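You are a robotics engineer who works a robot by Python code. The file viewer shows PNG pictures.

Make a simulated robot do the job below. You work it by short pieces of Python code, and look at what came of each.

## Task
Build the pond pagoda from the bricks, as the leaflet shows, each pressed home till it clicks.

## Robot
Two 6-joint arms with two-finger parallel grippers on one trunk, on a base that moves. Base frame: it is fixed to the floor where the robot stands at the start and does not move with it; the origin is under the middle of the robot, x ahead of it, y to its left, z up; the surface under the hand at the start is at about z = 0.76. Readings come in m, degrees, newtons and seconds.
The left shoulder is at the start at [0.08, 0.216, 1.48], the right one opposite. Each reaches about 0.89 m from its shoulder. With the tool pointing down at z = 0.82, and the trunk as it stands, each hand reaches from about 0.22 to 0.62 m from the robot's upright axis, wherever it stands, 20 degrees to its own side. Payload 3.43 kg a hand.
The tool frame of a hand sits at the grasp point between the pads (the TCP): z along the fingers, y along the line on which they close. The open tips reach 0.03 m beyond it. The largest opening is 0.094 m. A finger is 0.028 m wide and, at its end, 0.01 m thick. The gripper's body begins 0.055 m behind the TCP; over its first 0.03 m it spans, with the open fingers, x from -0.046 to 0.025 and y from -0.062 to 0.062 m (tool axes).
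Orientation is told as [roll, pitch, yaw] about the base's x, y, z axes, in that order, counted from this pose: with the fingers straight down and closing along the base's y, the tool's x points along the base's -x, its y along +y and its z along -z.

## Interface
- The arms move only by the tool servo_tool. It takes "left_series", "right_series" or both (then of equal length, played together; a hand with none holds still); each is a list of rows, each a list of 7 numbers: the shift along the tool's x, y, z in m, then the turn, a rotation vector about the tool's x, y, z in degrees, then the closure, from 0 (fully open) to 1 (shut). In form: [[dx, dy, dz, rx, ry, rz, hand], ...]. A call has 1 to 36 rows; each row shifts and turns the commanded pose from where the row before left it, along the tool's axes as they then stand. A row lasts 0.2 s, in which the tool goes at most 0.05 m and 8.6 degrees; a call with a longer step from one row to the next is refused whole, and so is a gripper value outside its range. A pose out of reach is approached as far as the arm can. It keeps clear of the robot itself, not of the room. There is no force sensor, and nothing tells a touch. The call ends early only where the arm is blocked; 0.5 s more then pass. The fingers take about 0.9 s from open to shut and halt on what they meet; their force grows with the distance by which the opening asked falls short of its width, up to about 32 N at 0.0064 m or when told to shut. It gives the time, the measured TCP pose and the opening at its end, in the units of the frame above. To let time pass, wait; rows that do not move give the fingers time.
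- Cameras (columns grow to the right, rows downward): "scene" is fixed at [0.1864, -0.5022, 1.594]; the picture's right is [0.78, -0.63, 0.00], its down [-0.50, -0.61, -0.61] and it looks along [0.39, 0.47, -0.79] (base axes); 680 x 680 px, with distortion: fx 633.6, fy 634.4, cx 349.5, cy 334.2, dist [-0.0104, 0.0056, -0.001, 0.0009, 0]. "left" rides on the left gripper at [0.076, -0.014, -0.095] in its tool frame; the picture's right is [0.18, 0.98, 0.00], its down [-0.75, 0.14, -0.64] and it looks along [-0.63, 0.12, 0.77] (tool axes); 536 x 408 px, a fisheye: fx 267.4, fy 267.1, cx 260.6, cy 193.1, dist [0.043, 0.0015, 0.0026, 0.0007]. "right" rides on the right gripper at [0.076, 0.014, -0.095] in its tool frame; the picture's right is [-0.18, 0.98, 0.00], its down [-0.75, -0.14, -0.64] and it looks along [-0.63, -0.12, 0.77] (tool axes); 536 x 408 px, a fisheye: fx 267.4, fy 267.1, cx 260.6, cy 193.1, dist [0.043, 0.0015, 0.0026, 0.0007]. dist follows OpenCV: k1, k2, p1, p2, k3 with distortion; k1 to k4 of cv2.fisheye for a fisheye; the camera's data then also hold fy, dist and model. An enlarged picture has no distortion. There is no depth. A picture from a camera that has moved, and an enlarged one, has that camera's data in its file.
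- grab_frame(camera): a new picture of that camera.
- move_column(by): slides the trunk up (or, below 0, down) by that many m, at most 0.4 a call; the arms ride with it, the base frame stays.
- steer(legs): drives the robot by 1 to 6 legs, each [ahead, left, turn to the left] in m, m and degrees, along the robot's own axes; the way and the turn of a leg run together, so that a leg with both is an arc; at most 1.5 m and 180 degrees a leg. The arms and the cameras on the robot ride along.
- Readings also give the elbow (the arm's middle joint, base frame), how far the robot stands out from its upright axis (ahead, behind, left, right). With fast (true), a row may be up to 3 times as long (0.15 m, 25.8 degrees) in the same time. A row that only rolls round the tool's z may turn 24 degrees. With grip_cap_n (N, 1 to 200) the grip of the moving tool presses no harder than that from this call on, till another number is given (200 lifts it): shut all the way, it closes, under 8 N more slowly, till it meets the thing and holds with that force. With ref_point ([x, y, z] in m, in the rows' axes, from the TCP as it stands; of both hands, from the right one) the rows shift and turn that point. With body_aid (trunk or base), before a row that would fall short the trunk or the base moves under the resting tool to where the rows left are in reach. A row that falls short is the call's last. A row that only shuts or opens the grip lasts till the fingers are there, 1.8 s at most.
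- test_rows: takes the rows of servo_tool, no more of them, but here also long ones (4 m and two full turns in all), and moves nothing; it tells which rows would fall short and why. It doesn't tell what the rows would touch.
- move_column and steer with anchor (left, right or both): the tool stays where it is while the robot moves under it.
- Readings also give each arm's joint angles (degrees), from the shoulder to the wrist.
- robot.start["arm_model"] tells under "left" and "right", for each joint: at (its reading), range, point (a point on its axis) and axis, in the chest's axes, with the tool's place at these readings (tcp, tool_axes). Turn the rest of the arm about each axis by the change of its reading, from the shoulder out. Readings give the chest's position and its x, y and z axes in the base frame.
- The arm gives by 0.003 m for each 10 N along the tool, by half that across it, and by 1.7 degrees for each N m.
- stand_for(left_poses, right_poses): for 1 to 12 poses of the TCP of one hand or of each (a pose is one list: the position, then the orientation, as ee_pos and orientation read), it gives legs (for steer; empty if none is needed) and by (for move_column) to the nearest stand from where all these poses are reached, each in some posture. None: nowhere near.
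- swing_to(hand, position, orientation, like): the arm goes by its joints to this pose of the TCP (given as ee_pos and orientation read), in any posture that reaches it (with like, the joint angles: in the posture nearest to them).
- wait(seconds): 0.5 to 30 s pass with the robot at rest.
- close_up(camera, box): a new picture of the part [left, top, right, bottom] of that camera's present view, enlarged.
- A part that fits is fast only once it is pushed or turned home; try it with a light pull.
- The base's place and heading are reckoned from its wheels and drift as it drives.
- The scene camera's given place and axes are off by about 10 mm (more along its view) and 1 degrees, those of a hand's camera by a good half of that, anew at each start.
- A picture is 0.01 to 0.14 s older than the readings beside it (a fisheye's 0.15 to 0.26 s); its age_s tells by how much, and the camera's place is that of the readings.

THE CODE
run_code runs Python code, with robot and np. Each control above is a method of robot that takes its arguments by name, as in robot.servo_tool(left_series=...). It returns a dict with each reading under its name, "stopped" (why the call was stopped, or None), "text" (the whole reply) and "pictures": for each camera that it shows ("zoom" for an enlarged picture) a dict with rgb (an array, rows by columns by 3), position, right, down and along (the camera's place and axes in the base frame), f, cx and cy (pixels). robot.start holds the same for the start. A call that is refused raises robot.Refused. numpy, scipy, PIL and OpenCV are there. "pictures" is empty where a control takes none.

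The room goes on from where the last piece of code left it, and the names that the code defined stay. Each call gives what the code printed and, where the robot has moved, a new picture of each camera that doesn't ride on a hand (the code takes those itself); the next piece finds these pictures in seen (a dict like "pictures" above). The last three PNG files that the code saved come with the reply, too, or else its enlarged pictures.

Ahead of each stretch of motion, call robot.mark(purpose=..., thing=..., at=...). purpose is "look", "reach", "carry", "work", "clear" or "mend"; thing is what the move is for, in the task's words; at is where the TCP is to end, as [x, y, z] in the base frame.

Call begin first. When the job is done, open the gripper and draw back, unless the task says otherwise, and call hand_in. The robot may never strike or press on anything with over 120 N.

Request:
begin()

```text
The code runs in /workdir/runs/start0.
clock: 0.0
left_ee_pos: [0.6199, 0.1596, 1.0888]
left_orientation: [0.0, 0.3, 0.1]
left_gripper_width: 0.094
left_joint angles: [-6.4, 30.4, 0.0, 88.5, -0.1, -117.7, 6.3]
left_elbow: [0.2931, 0.1932, 1.1869]
right_ee_pos: [0.42, -0.1925, 0.9787]
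right_orientation: [0.1, -0.1, -0.1]
right_gripper_width: 0.0944
right_joint angles: [-4.1, -5.8, 0.0, 116.0, 0.0, -108.7, 4.2]
right_elbow: [0.0803, -0.2135, 1.1164]
trunk travel left (down, up): [-0.811, 0.029]
robot x, y, heading: [0.0045, 0.0031, 0.2]
stands out: [0.666, 0.334, 0.306, 0.305]
chest position: [0.0376, -0.0001, 1.4828]
chest axes: [[0.9997, 0.0, -0.0251], [0.0, 1.0, 0.0], [0.0251, 0.0, 0.9997]]
at 0 s; pictures: scene
```

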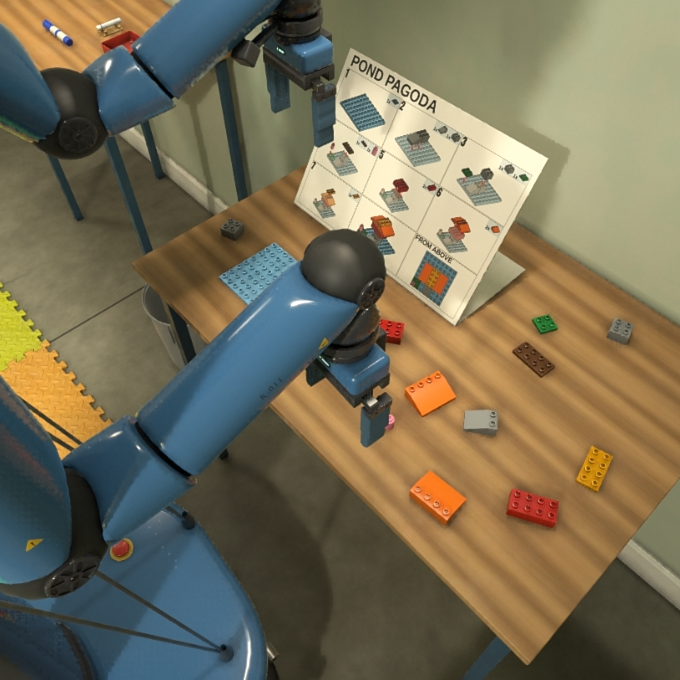

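```python
from PIL import Image
import cv2
print(robot.start.keys())
print(robot.start['arm_model'])
def save(p,name):
    Image.fromarray(p['rgb']).save(name)
r=robot.close_up(camera='scene',box=[290,40,560,330])
save(r['pictures']['zoom'],'leaf.png')
print({k:v for k,v in r['pictures']['zoom'].items() if k!='rgb'}, r['pictures']['zoom']['rgb'].shape)
for c in ['left','right']:
    r=robot.grab_frame(camera=c)
    save(r['pictures'][c],c+'.png')
    print({k:v for k,v in r['pictures'][c].items() if k!='rgb'})
```

```text
dict_keys(['stopped', 'text', 'clock', 'left_ee_pos', 'left_orientation', 'left_gripper_width', 'left_joint angles', 'left_elbow', 'right_ee_pos', 'right_orientation', 'right_gripper_width', 'right_joint angles', 'right_elbow', 'trunk travel left (down, up)', 'robot x, y, heading', 'stands out', 'chest position', 'chest axes', 'pictures', 'arm_model'])
{'left': {'at': [-6.38, 30.37, 0.0, 88.52, -0.13, -117.69, 6.35], 'range': [[-107.0, 107.0], [-66.0, 124.0], [0.0, 0.0], [2.0, 147.0], [-164.0, 164.0], [-115.0, 115.0], [-172.0, 172.0]], 'point': [[0.0404, 0.2156, 0.1008], [0.0429, 0.2156, -0.001], [0.0999, 0.2095, -0.0934], [0.2641, 0.1917, -0.2896], [0.3698, 0.1799, -0.2702], [0.5551, 0.1589, -0.1612], [0.5583, 0.1588, -0.2311]], 'axis': [[-0.0251, 0.0, 0.9997], [-0.1111, -0.9938, -0.0028], [0.0, 0.0, 0.0], [-0.1111, -0.9938, -0.0028], [-0.8577, 0.0973, -0.5048], [-0.1099, -0.9939, -0.0047], [-0.046, 0.0004, 0.9989]], 'slides': [False, False, False, False, False, False, False], 'tcp': [0.5645, 0.1588, -0.366], 'tool_axes': [[-0.9989, -0.0006, -0.046], [-0.0006, 1.0, -0.0004], [0.046, -0.0004, -0.9989]]}, 'right': {'at': [-4.14, -5.78, 0.0, 115.95, -0.02, -108.73, 4.2], 'range': [[-107.0, 107.0], [-66.0, 124.0], [0.0, 0.0], [2.0, 147.0], [-164.0, 164.0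], [-115.0, 115.0], [-172.0, 172.0]], 'point': [[0.0404, -0.2156, 0.1008], [0.0429, -0.2156, -0.001], [0.0347, -0.2164, -0.1094], [0.0524, -0.2156, -0.3652], [0.1602, -0.2078, -0.3622], [0.3604, -0.1932, -0.2827], [0.364, -0.1931, -0.3526]], 'axis': [[0.0251, 0.0, -0.9997], [0.0721, -0.9974, 0.0018], [0.0, 0.0, 0.0], [0.0721, -0.9974, 0.0018], [0.9273, 0.0677, 0.3682], [0.072, -0.9974, 0.0021], [0.0502, 0.0015, -0.9987]], 'slides': [False, False, False, False, False, False, False], 'tcp': [0.3707, -0.1929, -0.4875], 'tool_axes': [[-0.9987, 0.0013, -0.0502], [0.0012, 1.0, 0.0015], [0.0502, 0.0015, -0.9987]]}}
{'position': array([ 0.1864, -0.5022,  1.594 ]), 'right': array([ 0.7754, -0.6315,  0.    ]), 'down': array([-0.4993, -0.613 , -0.6123]), 'along': array([ 0.3867,  0.4747, -0.7906]), 'f': 1486.0, 'cx': 162.9, 'cy': 689.5, 'age_s': 0.039} (680, 680, 3)
{'position': array([0.5451, 0.1451, 1.1843]), 'right': array([-1.858e-01,  9.826e-01,  6.000e-04]), 'down': array([0.7558, 0.1426, 0.639 ]), 'along': array([ 0.6278,  0.1192, -0.7692]), 'f': 267.4, 'cx': 260.6, 'cy': 193.1, 'fy': 267.1, 'dist': array([0.043 , 0.0015, 0.0026, 0.0007]), 'model': 'fisheye', 'age_s': 0.193}
{'position': array([ 0.3448, -0.1788,  1.0714]), 'right': array([1.857e-01, 9.826e-01, 9.000e-04]), 'down': array([ 0.7529, -0.1429,  0.6424]), 'along': array([ 0.6314, -0.1187, -0.7663]), 'f': 267.4, 'cx': 260.6, 'cy': 193.1, 'fy': 267.1, 'dist': array([0.043 , 0.0015, 0.0026, 0.0007]), 'model': 'fisheye', 'age_s': 0.223}
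at 0 s; pictures: leaf.png, left.png, right.png
```

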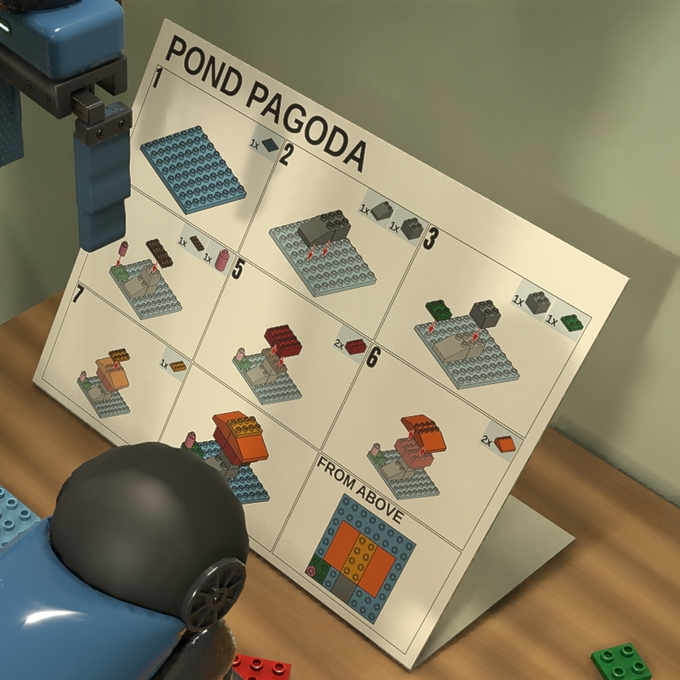

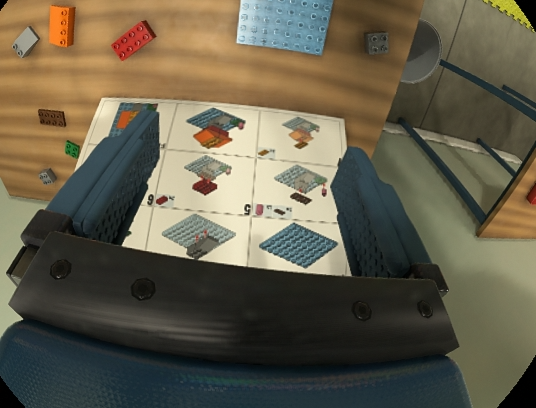

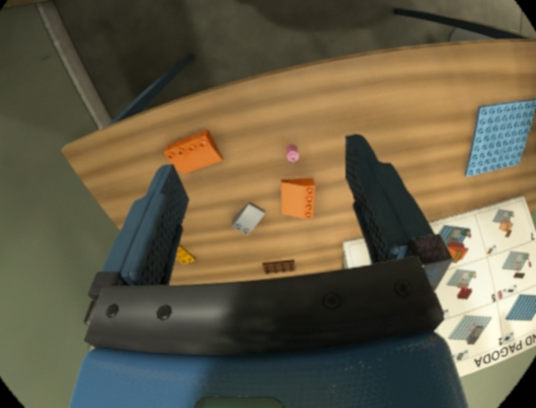

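```python
def zoom(cam,box,name=None):
    r=robot.close_up(camera=cam,box=box)
    p=r['pictures']['zoom']
    if name: save(p,name)
    return p
z=zoom('scene',[380,100,480,200],'a.png')
z=zoom('scene',[440,135,540,235],'b.png')
z=zoom('scene',[310,115,400,205],'c.png')
```

```text
at 0 s; pictures: a.png, b.png, c.png
```

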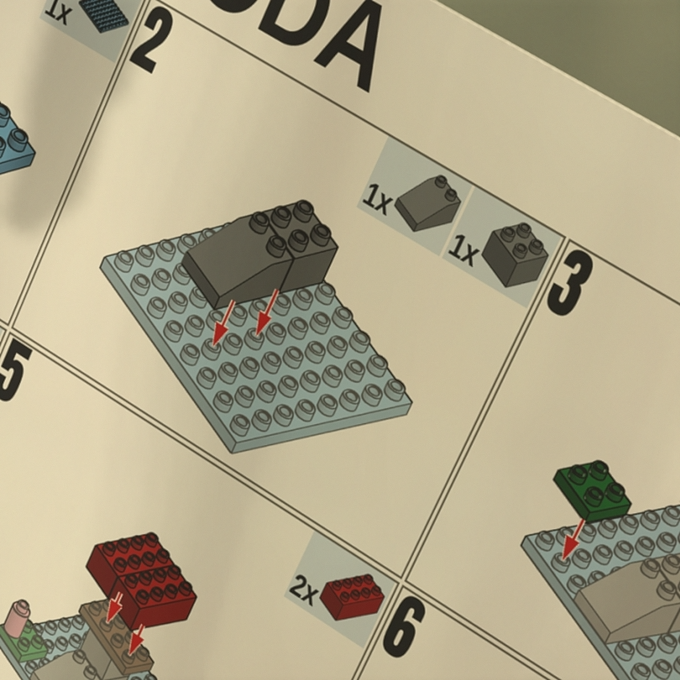

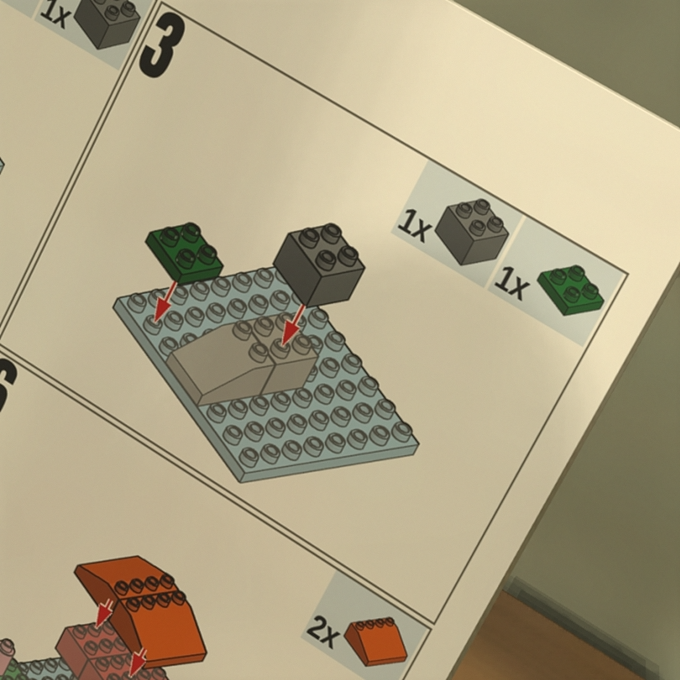

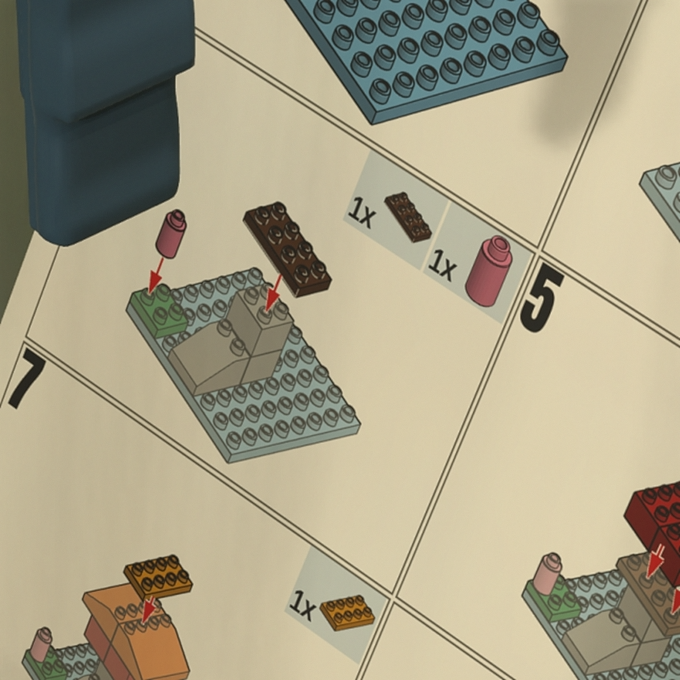

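```python
z=zoom('scene',[365,155,440,230],'a.png')
z=zoom('scene',[420,195,500,275],'b.png')
z=zoom('scene',[395,230,475,310],'c.png')
```

```text
at 0 s; pictures: a.png, b.png, c.png
```

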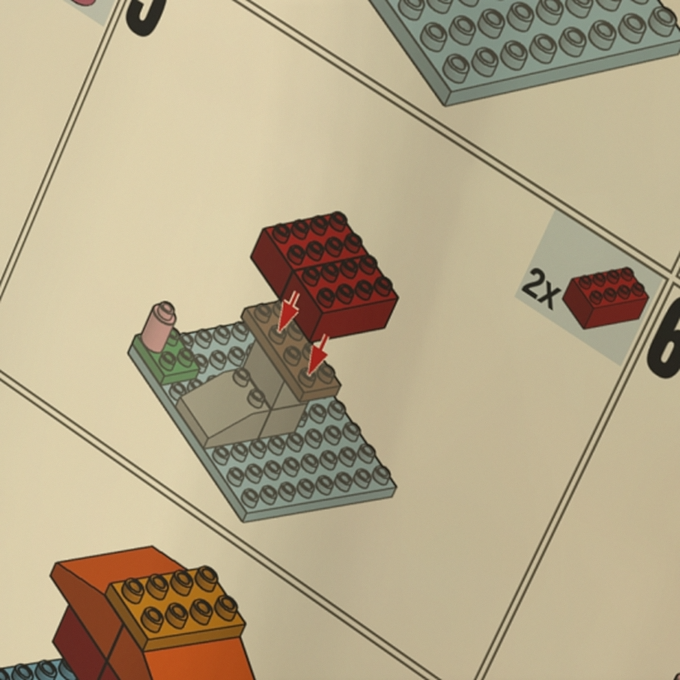

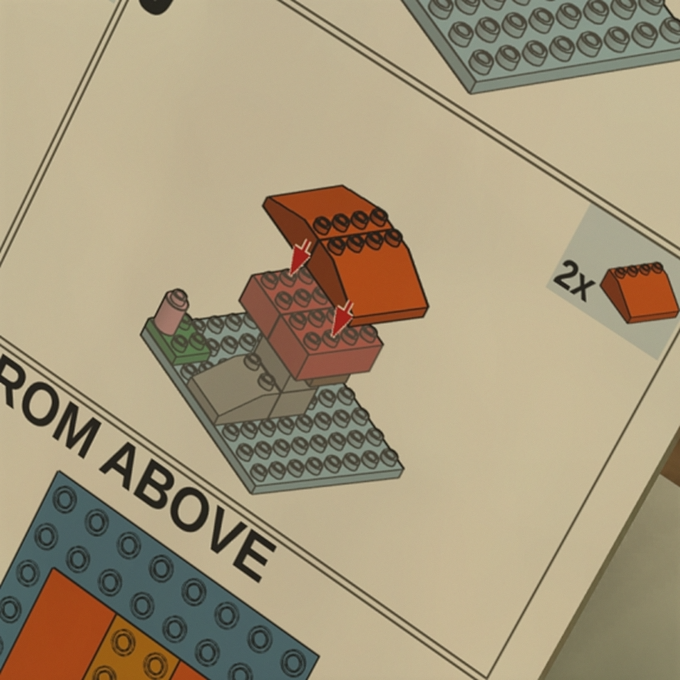

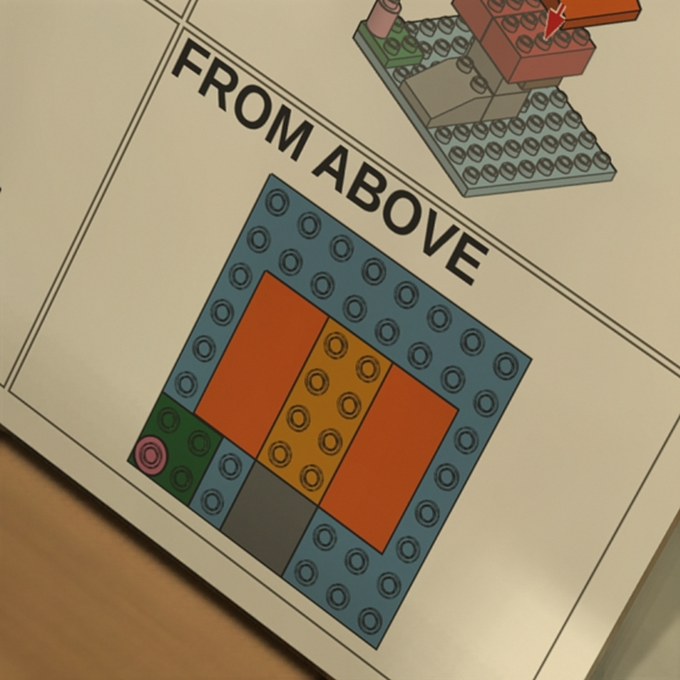

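```python
z=zoom('scene',[295,165,365,235],'a.png')
z=zoom('scene',[345,195,415,265],'b.png')
z=zoom('left',[170,95,260,185],'c.png')
```

```text
at 0 s; pictures: a.png, b.png, c.png
```

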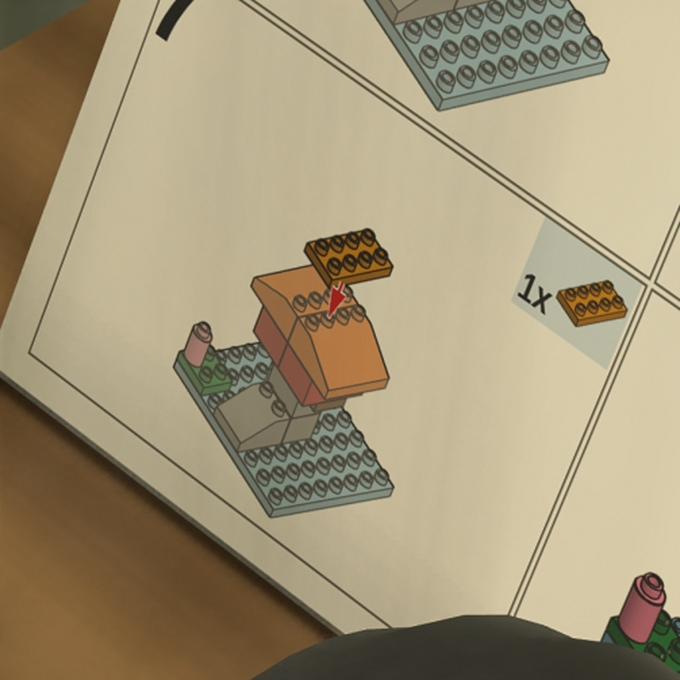

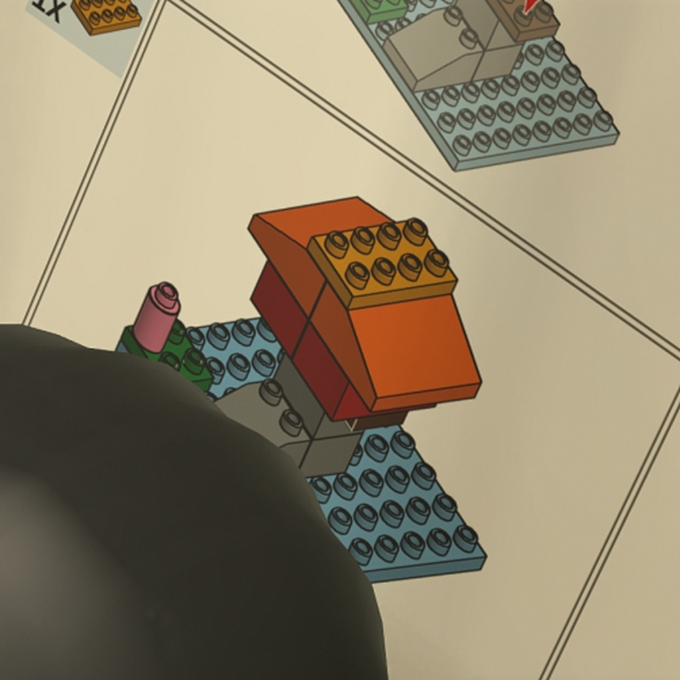

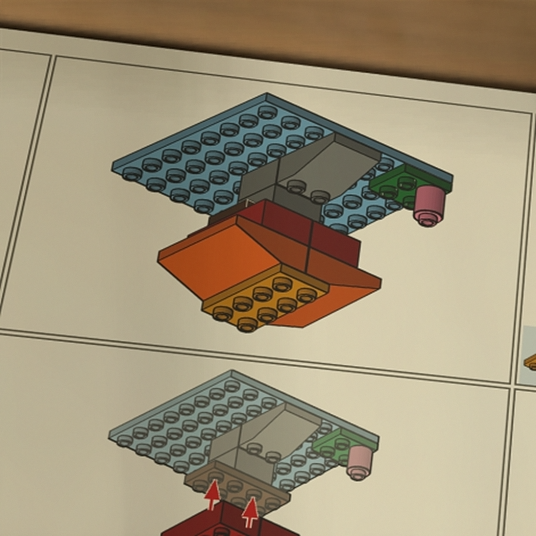

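```python
def zr(cam,box,name,s=1):
    p=zoom(cam,box)
    im=Image.fromarray(p['rgb']).rotate(180)
    im=im.resize((int(im.width*s),int(im.height*s)),Image.LANCZOS)
    im.save(name); return p
zr('left',[155,200,245,280],'a.png',1.6)
zr('left',[265,150,340,215],'b.png',1.6)
zr('left',[175,145,245,205],'c.png',1.6)
```

```text
at 0 s; pictures: a.png, b.png, c.png
```

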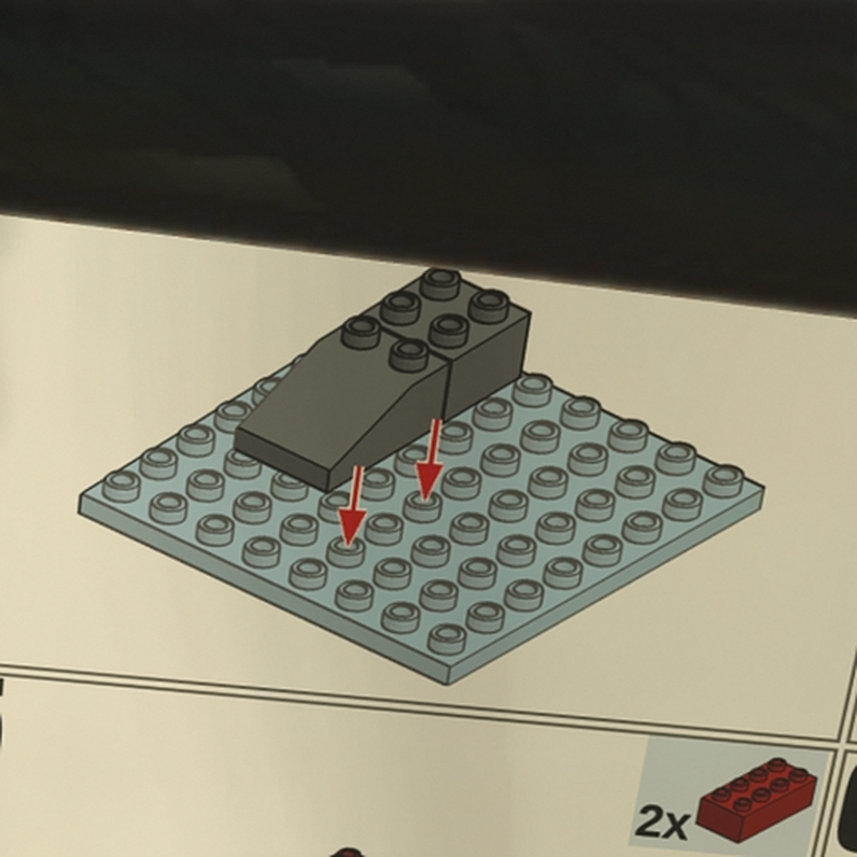

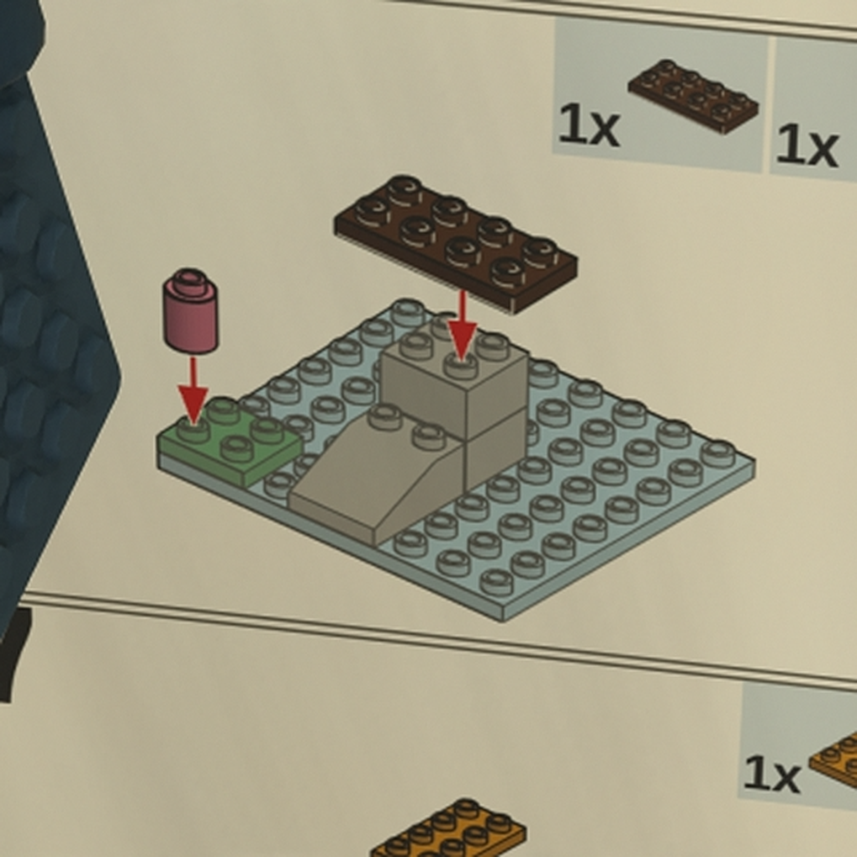

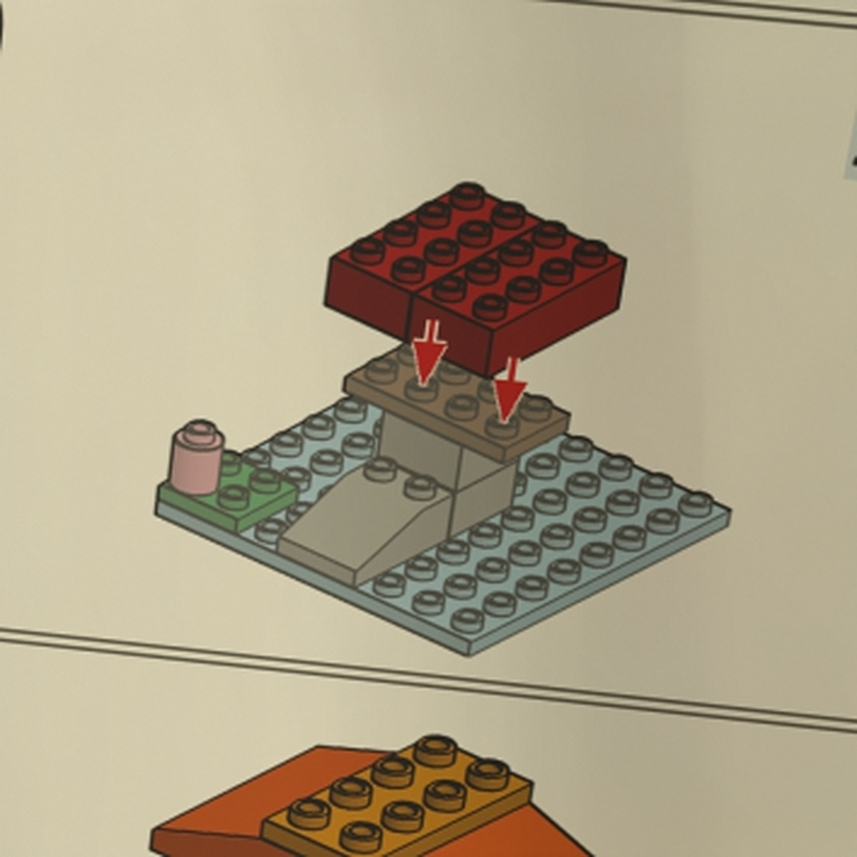

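```python
z1=zoom('scene',[205,205,325,325],'a.png')
z2=zoom('scene',[490,280,650,440],'b.png')
z3=zoom('scene',[370,350,630,560],'c.png')
```

```text
at 0 s; pictures: a.png, b.png, c.png
```

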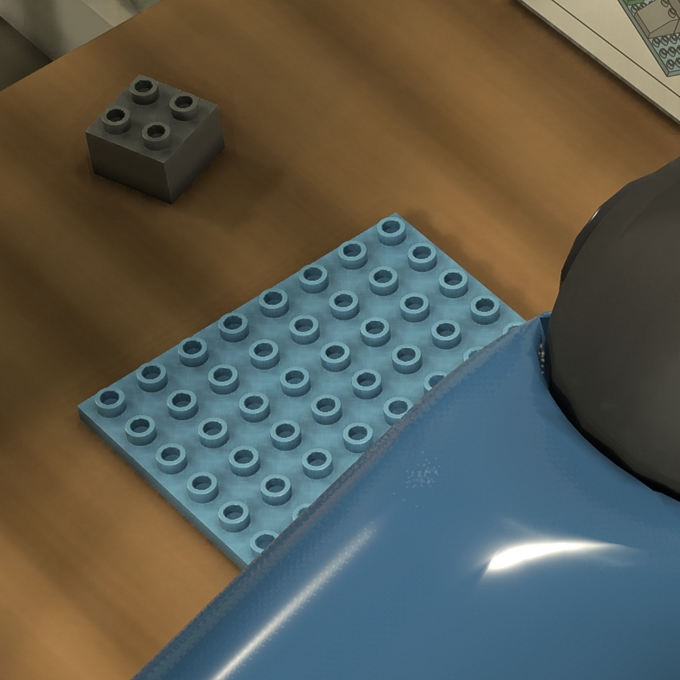

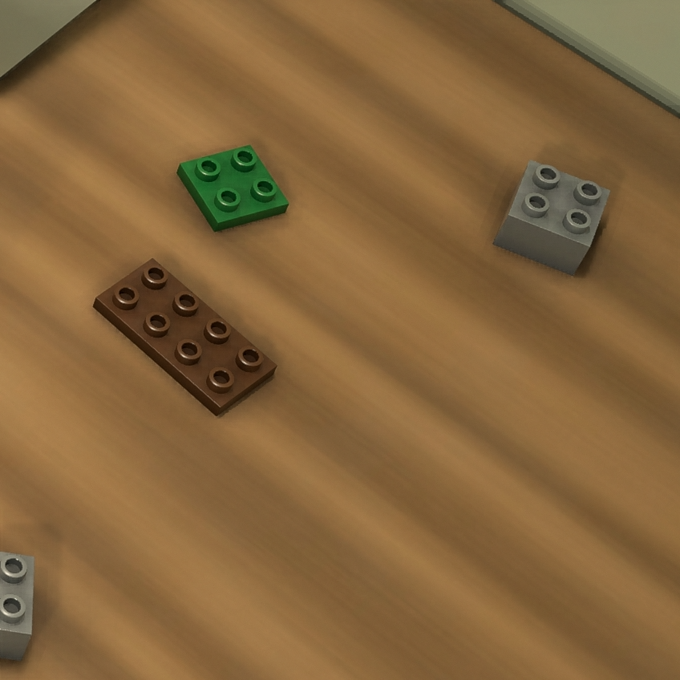

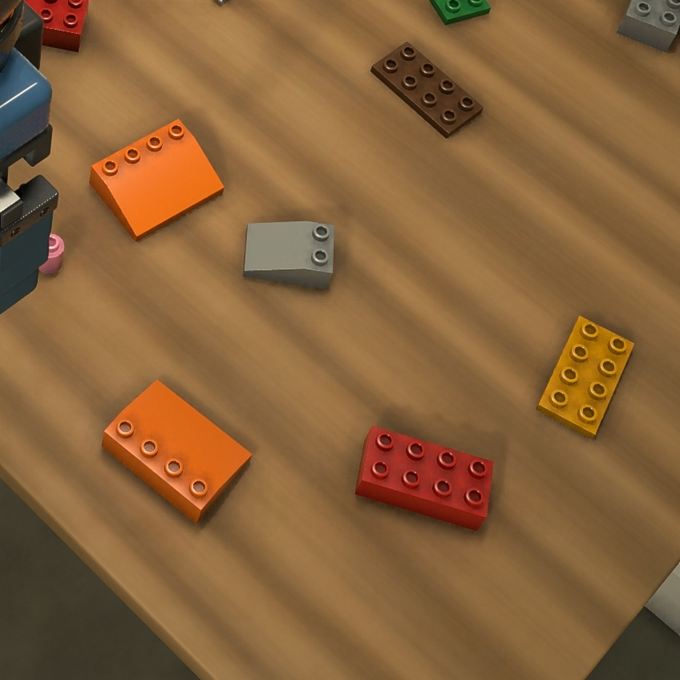

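```python
from scipy.spatial.transform import Rotation as Rot
from scipy.optimize import least_squares
def camR(p): return np.stack([p['right'],p['down'],p['along']],1)
def ray(p,uv):
    uv=np.atleast_2d(np.array(uv,float))
    fx=p['f']; fy=p.get('fy',fx)
    K=np.array([[fx,0,p['cx']],[0,fy,p['cy']],[0,0,1]])
    if p.get('model')=='fisheye':
        n=cv2.fisheye.undistortPoints(uv.reshape(-1,1,2),K,np.array(p['dist'])).reshape(-1,2)
    elif 'dist' in p:
        n=cv2.undistortPoints(uv.reshape(-1,1,2),K,np.array(p['dist'])).reshape(-1,2)
    else:
        n=(uv-[p['cx'],p['cy']])/[fx,fy]
    d=np.c_[n,np.ones(len(n))]@camR(p).T
    return d/np.linalg.norm(d,axis=1,keepdims=True)
def onz(p,uv,z):
    d=ray(p,uv); o=np.array(p['position'])
    t=(z-o[2])/d[:,2]
    return o+d*t[:,None]
def proj(p,X):
    X=np.atleast_2d(X); c=(X-np.array(p['position']))@camR(p)
    fx=p['f']; fy=p.get('fy',fx)
    K=np.array([[fx,0,p['cx']],[0,fy,p['cy']],[0,0,1]])
    if p.get('model')=='fisheye':
        return cv2.fisheye.projectPoints(c.reshape(-1,1,3),np.zeros(3),np.zeros(3),K,np.array(p['dist']))[0].reshape(-1,2)
    if 'dist' in p:
        return cv2.projectPoints(c,np.zeros(3),np.zeros(3),K,np.array(p['dist']))[0].reshape(-1,2)
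    return c[:,:2]/c[:,2:]*[fx,fy]+[p['cx'],p['cy']]
np.set_printoptions(precision=4,suppress=True,linewidth=150)
P=onz(z1,[[109,399],[391,228],[265,541],[484,306]],0.771)
print(P, np.linalg.norm(P[1]-P[0])/7, np.linalg.norm(P[2]-P[0])/5, np.linalg.norm(P[3]-P[1])/3)
print('darkgray',onz(z1,[[143,87],[184,102],[116,116],[156,132]],0.783))
print('green',onz(z2,[[207,167],[244,157],[228,197],[264,188]],0.771))
print('gray',onz(z2,[[546,175],[588,190],[536,203],[578,218]],0.783))
print('brown',onz(z2,[[154,275],[125,295],[249,357],[221,377]],0.771))
print('orangeA',onz(z3,[[110,165],[176,129]],0.783))
print('orangeB',onz(z3,[[124,428],[198,487]],0.783))
print('slope',onz(z3,[[320,231],[320,256]],0.783))
print('red',onz(z3,[[384,440],[379,468],[478,467],[474,496]],0.783))
print('yellow',onz(z3,[[589,329],[618,343],[558,397],[588,412]],0.771))
print('pink',onz(z3,[[52,241]],0.783))
sc=robot.start['pictures']['scene']
print('table',onz(sc,[[133,264],[527,664],[300,168],[679,478]],0.76))
print('leaf',onz(sc,[[296,204],[455,324],[524,270]],0.76))
zl=zoom('left',[225,0,345,75],'a.png')
zl2=zoom('left',[340,10,410,80],'b.png')
zr1=zoom('right',[455,85,536,190],'c.png')
```

```text
[[0.4999 0.234  0.771 ]
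 [0.6119 0.2407 0.771 ]
 [0.505  0.1543 0.771 ]
 [0.6146 0.1928 0.771 ]] 0.016035581361274164 0.01598253550829057 0.015976717131249967
darkgray [[0.58   0.3365 0.783 ]
 [0.5866 0.3218 0.783 ]
 [0.5655 0.3302 0.783 ]
 [0.5716 0.3154 0.783 ]]
green [[ 0.8544 -0.1838  0.771 ]
 [ 0.8697 -0.1897  0.771 ]
 [ 0.8491 -0.1989  0.771 ]
 [ 0.8636 -0.2049  0.771 ]]
gray [[ 0.9436 -0.2741  0.783 ]
 [ 0.95   -0.2889  0.783 ]
 [ 0.9291 -0.2801  0.783 ]
 [ 0.9355 -0.2948  0.783 ]]
brown [[ 0.7976 -0.2061  0.771 ]
 [ 0.7817 -0.2055  0.771 ]
 [ 0.7958 -0.2541  0.771 ]
 [ 0.7807 -0.2534  0.771 ]]
orangeA [[ 0.5913 -0.1558  0.783 ]
 [ 0.6387 -0.1619  0.783 ]]
orangeB [[ 0.4865 -0.2804  0.783 ]
 [ 0.4939 -0.3277  0.783 ]]
slope [[ 0.6534 -0.2635  0.783 ]
 [ 0.6414 -0.2746  0.783 ]]
red [[ 0.5867 -0.3706  0.783 ]
 [ 0.5732 -0.3792  0.783 ]
 [ 0.613  -0.411   0.783 ]
 [ 0.5993 -0.4197  0.783 ]]
yellow [[ 0.7292 -0.3964  0.771 ]
 [ 0.7346 -0.4117  0.771 ]
 [ 0.6834 -0.4111  0.771 ]
 [ 0.6888 -0.4266  0.771 ]]
pink [[ 0.5315 -0.1726  0.783 ]]
table [[ 0.39    0.3733  0.76  ]
 [ 0.4446 -0.5192  0.76  ]
 [ 0.791   0.404   0.76  ]
 [ 0.7936 -0.4966  0.76  ]]
leaf [[ 0.7178  0.3179  0.76  ]
 [ 0.7459 -0.0969  0.76  ]
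 [ 0.9312 -0.087   0.76  ]]
at 0 s; pictures: a.png, b.png, c.png
```

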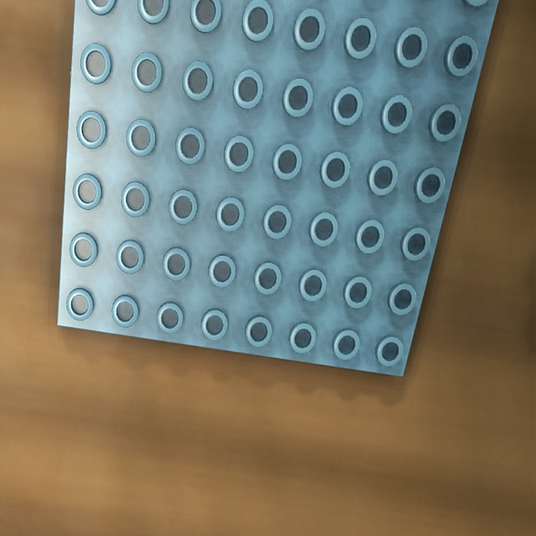

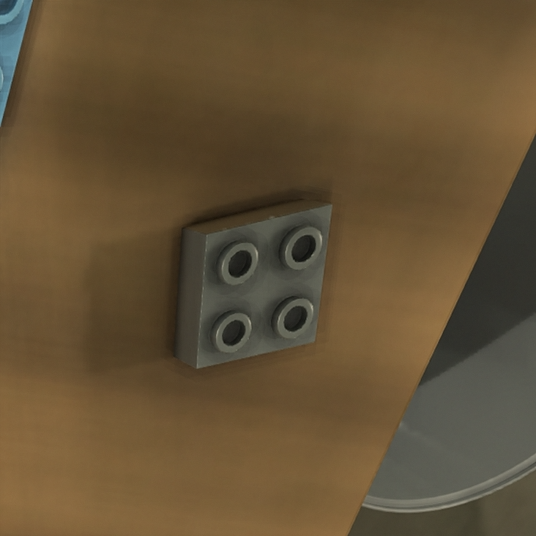

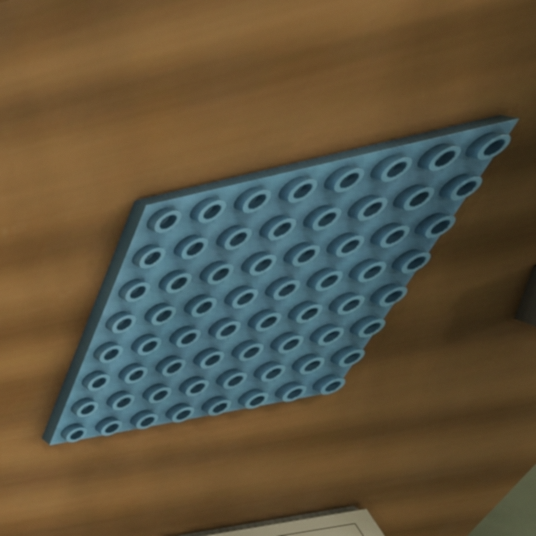

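```python
zb=zoom('scene',[0,360,320,680],'a.png')
zb2=zoom('right',[150,0,536,120],'b.png')
zb3=zoom('left',[0,0,200,200],'c.png')
for z in [0.2,0.3,0.4]:
    print(z,onz(sc,[[226,650],[188,521],[121,548],[265,640],[230,570]],z))
poses=[[0.94,-0.285,0.80,0,0,0],[0.559,0.181,0.80,0,0,0],[0.559,0.181,0.92,0,0,90],[0.506,-0.302,0.80,0,0,0],[0.53,-0.173,0.80,0,0,0],[0.709,-0.411,0.795,0,0,0],[0.94,-0.285,0.86,0,0,0]]
r=robot.stand_for(right_poses=poses)
print(r['text'])
r=robot.stand_for(right_poses=poses,left_poses=[[0.576,0.326,0.8,0,0,20],[0.559,0.181,0.8,0,0,0]])
print(r['text'])
```

```text
0.2 [[ 0.1675 -0.1312  0.2   ]
 [ 0.2452  0.1509  0.2   ]
 [ 0.0983  0.1906  0.2   ]
 [ 0.2391 -0.1653  0.2   ]
 [ 0.2599 -0.0019  0.2   ]]
0.3 [[ 0.1688 -0.1578  0.3   ]
 [ 0.241   0.104   0.3   ]
 [ 0.1046  0.1409  0.3   ]
 [ 0.2353 -0.1895  0.3   ]
 [ 0.2547 -0.0378  0.3   ]]
0.4 [[ 0.1702 -0.1844  0.4   ]
 [ 0.2368  0.0572  0.4   ]
 [ 0.1109  0.0912  0.4   ]
 [ 0.2316 -0.2136  0.4   ]
 [ 0.2494 -0.0737  0.4   ]]
legs: [[0.225, -0.225, 0.0], [0.0, 0.0, 60.0]]
by: -0.1
legs: None
by: None
at 0 s; pictures: scene, a.png, b.png, c.png
```

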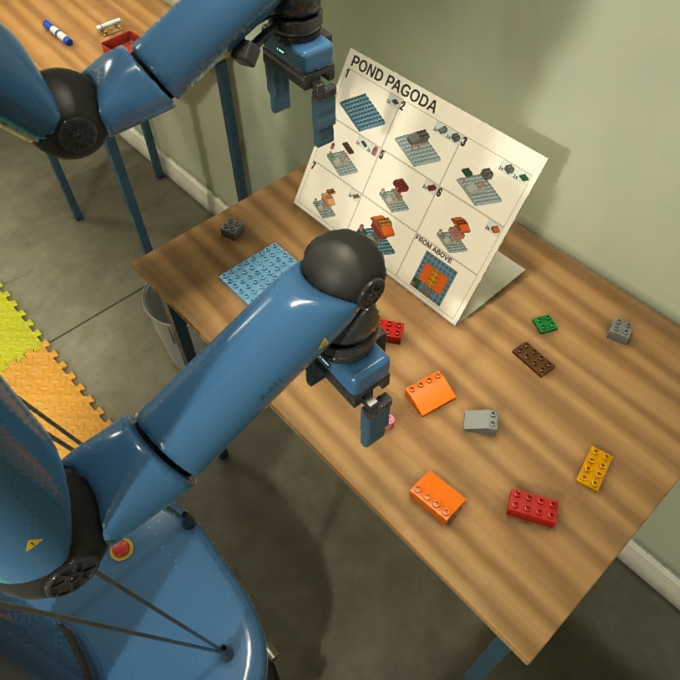

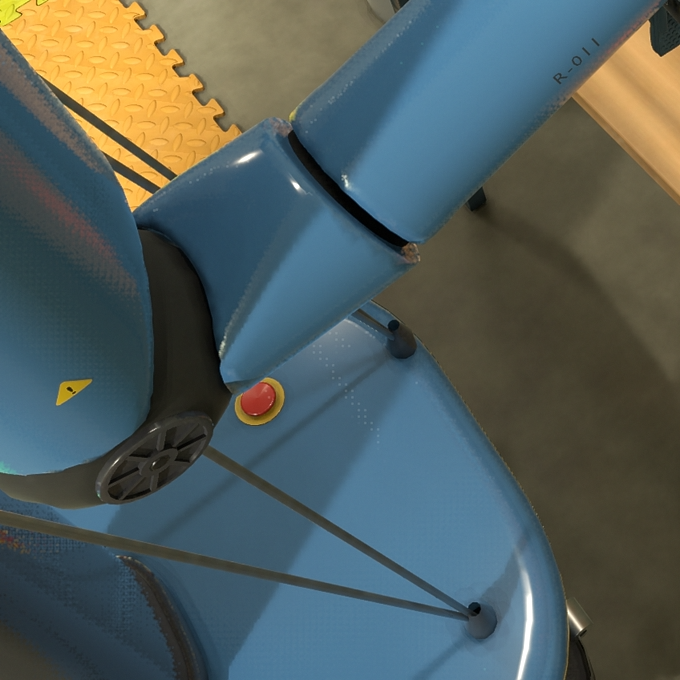

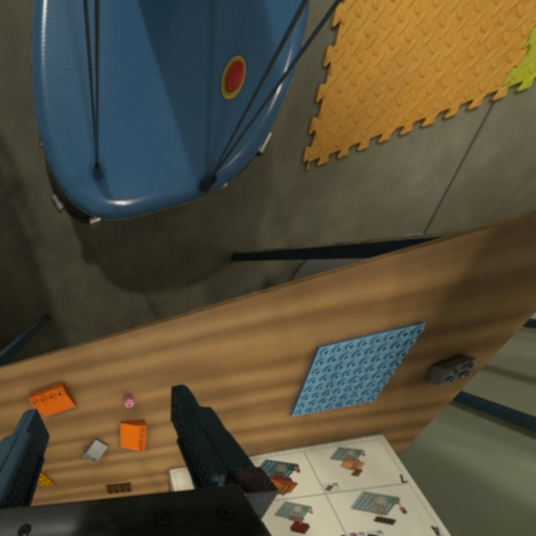

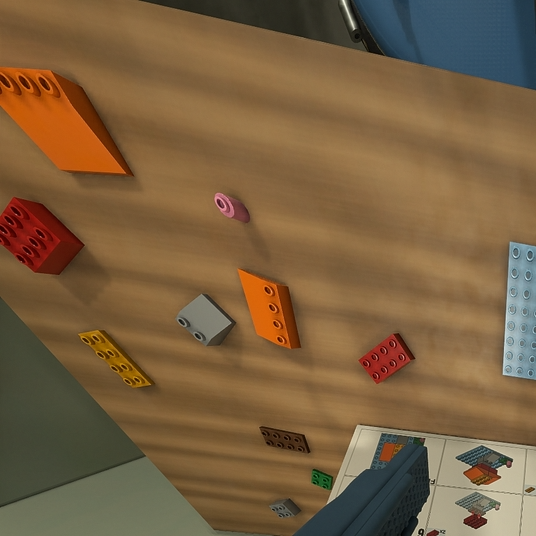

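```python
print(proj(sc,[[0.42,-0.1925-0.052,0.9487],[0.396,-0.1925-0.052,0.956],[0.6199,0.1596-0.052,1.0588],[0.6199,0.1596+0.052,1.0588],[0.5927,0.1596-0.052,1.0727]]))
AM=robot.start['arm_model']
CH=np.array(robot.start['chest position']); CA=np.array(robot.start['chest axes'])
def fk(hand,q):
    m=AM[hand]; R=np.eye(3); t=np.zeros(3); pts=[]
    for i in range(7):
        p=np.array(m['point'][i]); a=np.array(m['axis'][i])
        pts.append(R@p+t)
        if np.linalg.norm(a)<0.5: continue
        Ri=Rot.from_rotvec(a/np.linalg.norm(a)*np.radians(q[i]-m['at'][i])).as_matrix()
        t=t+R@(p-Ri@p); R=R@Ri
    P=R@np.array(m['tcp'])+t; T=R@np.array(m['tool_axes']).T
    return CH+CA.T@P, CA.T@T, CH+np.array(pts)@CA
for h in ['left','right']:
    print(fk(h,AM[h]['at']))
print('red A',onz(zb3,[[372,359],[401,337]],0.783))
print('pink',onz(zb3,[[223,204]],0.783), 'slope',onz(zb3,[[183,321],[198,335]],0.783))
print(robot.start['text'])
zz=zoom('scene',[260,30,400,170],'a.png')
zz=zoom('scene',[300,330,420,450],'b.png')
```

```text
[[365.6317 439.8871]
 [349.3275 448.8494]
 [314.3305 144.9951]
 [271.5168 111.6195]
 [297.9001 144.0152]]
(array([0.5927, 0.1587, 1.1027]), array([[-0.9998, -0.0006,  0.0209],
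       [-0.0006,  1.    , -0.0004],
       [-0.0209, -0.0004, -0.9998]]), array([[0.0805, 0.2155, 1.5826],
       [0.0805, 0.2155, 1.4807],
       [0.1351, 0.2094, 1.3869],
       [0.2944, 0.1916, 1.1867],
       [0.4005, 0.1798, 1.2034],
       [0.5885, 0.1588, 1.3077],
       [0.5899, 0.1587, 1.2378]]))
(array([ 0.396 , -0.193 ,  0.9861]), array([[-0.9997,  0.0012,  0.0251],
       [ 0.0013,  1.    ,  0.0015],
       [-0.0251,  0.0015, -0.9997]]), array([[ 0.0805, -0.2157,  1.5826],
       [ 0.0805, -0.2157,  1.4807],
       [ 0.0695, -0.2165,  1.3726],
       [ 0.0808, -0.2157,  1.1164],
       [ 0.1887, -0.2079,  1.1167],
       [ 0.3908, -0.1933,  1.1911],
       [ 0.3926, -0.1932,  1.1212]]))
red A [[ 0.6211 -0.0538  0.783 ]
 [ 0.5892 -0.012   0.783 ]]
pink [[ 0.5113 -0.1749  0.783 ]] slope [[ 0.6233 -0.2777  0.783 ]
 [ 0.6356 -0.2683  0.783 ]]
clock: 0.0
left_ee_pos: [0.6199, 0.1596, 1.0888]
left_orientation: [0.0, 0.3, 0.1]
left_gripper_width: 0.094
left_joint angles: [-6.4, 30.4, 0.0, 88.5, -0.1, -117.7, 6.3]
left_elbow: [0.2931, 0.1932, 1.1869]
right_ee_pos: [0.42, -0.1925, 0.9787]
right_orientation: [0.1, -0.1, -0.1]
right_gripper_width: 0.0944
right_joint angles: [-4.1, -5.8, 0.0, 116.0, 0.0, -108.7, 4.2]
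right_elbow: [0.0803, -0.2135, 1.1164]
trunk travel left (down, up): [-0.811, 0.029]
robot x, y, heading: [0.0045, 0.0031, 0.2]
stands out: [0.666, 0.334, 0.306, 0.305]
chest position: [0.0376, -0.0001, 1.4828]
chest axes: [[0.9997, 0.0, -0.0251], [0.0, 1.0, 0.0], [0.0251, 0.0, 0.9997]]
at 0 s; pictures: a.png, b.png
```

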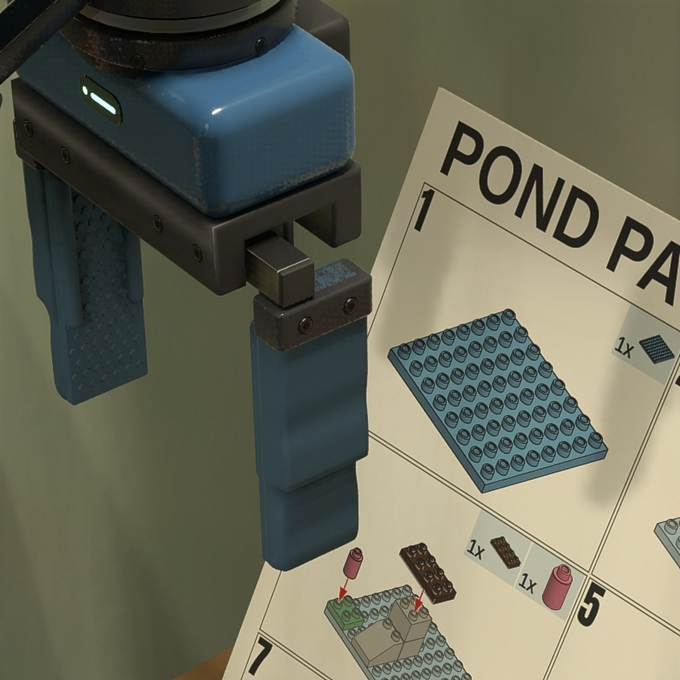

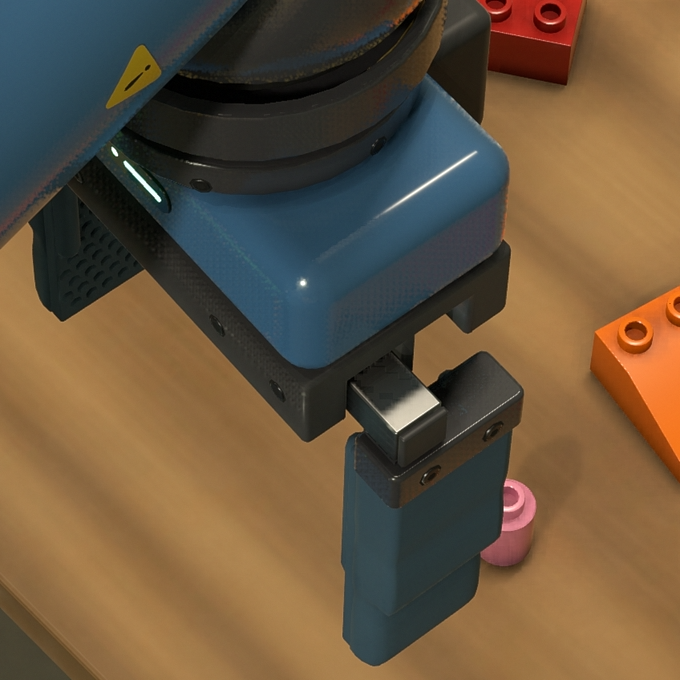

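```python
def tri(obs):
    A=np.zeros((3,3)); b=np.zeros(3)
    for p,uv in obs:
        d=ray(p,uv)[0]; M=np.eye(3)-np.outer(d,d); A+=M; b+=M@np.array(p['position'])
    X=np.linalg.solve(A,b)
    return X,[np.linalg.norm(np.cross(X-np.array(p['position']),ray(p,uv)[0])).round(4) for p,uv in obs]
print('footR',tri([(zb,[481,618]),(zb2,[98,173])]))
print('footL',tri([(zb,[401,340]),(zb2,[205,186])]))
def plane(p,a,b):
    d=ray(p,[a,b]); n=np.cross(d[0],d[1]); n/=np.linalg.norm(n); return n,n@np.array(p['position'])
for A_,B_ in [(([470,612],[0,518]),([97,160],[87,0])),(([470,610],[208,452]),([98,160],[98,0])),(([470,612],[0,518]),([98,160],[98,0])),(([470,610],[208,452]),([97,160],[87,0]))]:
    n1,d1=plane(zb,*A_); n2,d2=plane(zb2,*B_)
    print([np.linalg.solve(np.array([n1,n2,[0,0,1]]),[d1,d2,z]) for z in (0.3,0.7,1.0)])
# leaflet: top corners lie on the plane through the base line
L0=robot.grab_frame(camera='left')['pictures']['left']; R0=robot.grab_frame(camera='right')['pictures']['right']
print('leaf bottom',tri([(sc,[296,204]),(L0,[344,118])]),tri([(sc,[455,324]),(L0,[102,98])]))
for z in (0.95,1.0,1.05,1.1): print(onz(sc,[[350,48],[547,159]],z))
def ik2(sh,P,L=0.212):
    w=np.array(P[:3])+[0,0,L]-sh; r=np.hypot(w[0],w[1]); d=np.hypot(r,w[2]); a,b=0.365,0.32
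    if d>a+b: return dict(d=d,el=0,fe=0,r=r,ez=0,az=0)
    el=np.degrees(np.arccos((d*d-a*a-b*b)/(2*a*b))); th=np.arctan2(w[2],r)
    al=np.arccos((a*a+d*d-b*b)/(2*a*d)); ua=th-al
    return dict(d=d,el=el,fe=np.degrees(ua)+el,r=r,ez=sh[2]+a*np.sin(ua),az=np.degrees(np.arctan2(w[1],w[0])))
print(ik2(np.array([0.08,0.216,1.48]),[0.6199,0.1596,1.0888]),ik2(np.array([0.08,-0.216,1.48]),[0.42,-0.1925,0.9787]))
RP={'gray':[0.925,-0.285,0.79],'green':[0.845,-0.195,0.79],'pink':[0.52,-0.173,0.79],'oB':[0.495,-0.302,0.79],'yel':[0.70,-0.41,0.79],'bp':[0.58,0.225,0.80],'bphi':[0.55,0.18,0.94]}
LP={'dg':[0.565,0.326,0.79],'bp':[0.55,0.18,0.80],'bphi':[0.55,0.18,0.9]}
for bx,by,hd,dz in [(0.25,0,0,-0.15),(0.25,0,0,-0.2),(0.22,0,15,-0.15),(0.2,0,20,-0.18),(0.225,-0.225,60,-0.1)]:
    Rz=Rot.from_euler('z',hd,degrees=True).as_matrix()
    print(bx,by,hd,dz)
    for nm,PP,s in (('R',RP,-1),('L',LP,1)):
        sh=np.array([bx,by,dz])+Rz@[0.08,0.216*s,1.48]
        print('  ',nm,{k:[round(float(x),2) for x in (lambda o:(o['d'],o['fe'],o['r']))(ik2(sh,v))] for k,v in PP.items()})
```

```text
footR (array([ 0.1712, -0.1591,  0.2799]), [np.float64(0.0052), np.float64(0.0052)])
footL (array([0.2448, 0.0997, 0.2977]), [np.float64(0.0061), np.float64(0.0061)])
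[array([ 0.1727, -0.1626,  0.3   ]), array([ 0.0763, -0.1507,  0.7   ]), array([ 0.0041, -0.1418,  1.    ])]
[array([ 0.1682, -0.1605,  0.3   ]), array([ 0.119 , -0.1403,  0.7   ]), array([ 0.082 , -0.1252,  1.    ])]
[array([ 0.1715, -0.1611,  0.3   ]), array([ 0.056, -0.127,  0.7  ]), array([-0.0306, -0.1015,  1.    ])]
[array([ 0.169 , -0.1621,  0.3   ]), array([ 0.1258, -0.1561,  0.7   ]), array([ 0.0935, -0.1515,  1.    ])]
leaf bottom (array([0.7046, 0.3162, 0.7649]), [np.float64(0.0103), np.float64(0.0103)]) (array([ 0.7285, -0.1038,  0.7736]), [np.float64(0.0071), np.float64(0.0071)])
[[ 0.9535  0.4383  0.95  ]
 [ 0.9804 -0.0389  0.95  ]]
[[ 0.894   0.3653  1.    ]
 [ 0.9187 -0.0749  1.    ]]
[[ 0.8344  0.2923  1.05  ]
 [ 0.8571 -0.1108  1.05  ]]
[[ 0.7749  0.2193  1.1   ]
 [ 0.7955 -0.1468  1.1   ]]
{'d': np.float64(0.5716516509203836), 'el': np.float64(67.03042082426525), 'fe': np.float64(17.73745133823593), 'r': np.float64(0.5428378855606893), 'ez': np.float64(1.2033101752609923), 'az': np.float64(-5.963703689214902)} {'d': np.float64(0.4470422127719036), 'el': np.float64(98.81011869901393), 'fe': np.float64(13.462252709385353), 'r': np.float64(0.3408111647232232), 'ez': np.float64(1.1162024954135616), 'az': np.float64(3.953861273815284)}
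0.25 0 0 -0.15
   R {'gray': [0.68, -23.93, 0.6], 'green': [0.61, -3.61, 0.52], 'pink': [0.38, 2.68, 0.19], 'oB': [0.38, 2.08, 0.19], 'yel': [0.53, 4.2, 0.42], 'bp': [0.6, -0.81, 0.51], 'bphi': [0.49, 27.13, 0.45]}
   L {'dg': [0.42, 5.78, 0.26], 'bp': [0.39, 6.16, 0.22], 'bphi': [0.31, 26.21, 0.22]}
0.25 0 0 -0.2
   R {'gray': [0.66, -8.41, 0.6], 'green': [0.59, 5.27, 0.52], 'pink': [0.34, 12.16, 0.19], 'oB': [0.33, 11.54, 0.19], 'yel': [0.5, 12.88, 0.42], 'bp': [0.57, 7.85, 0.51], 'bphi': [0.47, 34.93, 0.45]}
   L {'dg': [0.38, 15.15, 0.26], 'bp': [0.35, 15.77, 0.22], 'bphi': [0.28, 37.71, 0.22]}
0.22 0 15 -0.15
   R {'gray': [0.67, -15.15, 0.58], 'green': [0.59, -1.08, 0.49], 'pink': [0.37, 0.65, 0.17], 'oB': [0.38, 1.79, 0.18], 'yel': [0.53, 4.48, 0.41], 'bp': [0.57, 2.53, 0.47], 'bphi': [0.45, 29.84, 0.42]}
   L {'dg': [0.47, 6.54, 0.34], 'bp': [0.45, 8.44, 0.31], 'bphi': [0.38, 27.13, 0.31]}
0.2 0 20 -0.18
   R {'gray': [0.66, -9.56, 0.59], 'green': [0.58, 3.8, 0.5], 'pink': [0.34, 6.48, 0.17], 'oB': [0.36, 8.16, 0.19], 'yel': [0.52, 9.21, 0.42], 'bp': [0.54, 8.37, 0.46], 'bphi': [0.43, 35.47, 0.41]}
   L {'dg': [0.48, 11.11, 0.38], 'bp': [0.46, 13.49, 0.35], 'bphi': [0.4, 31.69, 0.35]}
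0.225 -0.225 60 -0.1
   R {'gray': [0.61, -8.73, 0.47], 'green': [0.55, -3.91, 0.4], 'pink': [0.39, -12.95, 0.11], 'oB': [0.38, -19.48, 0.06], 'yel': [0.48, -2.58, 0.29], 'bp': [0.63, -10.17, 0.51], 'bphi': [0.51, 18.96, 0.45]}
   L {'dg': [0.72, 0.0, 0.61], 'bp': [0.64, -12.81, 0.52], 'bphi': [0.59, 5.99, 0.52]}
at 0 s; pictures: none, as the robot has not moved
```

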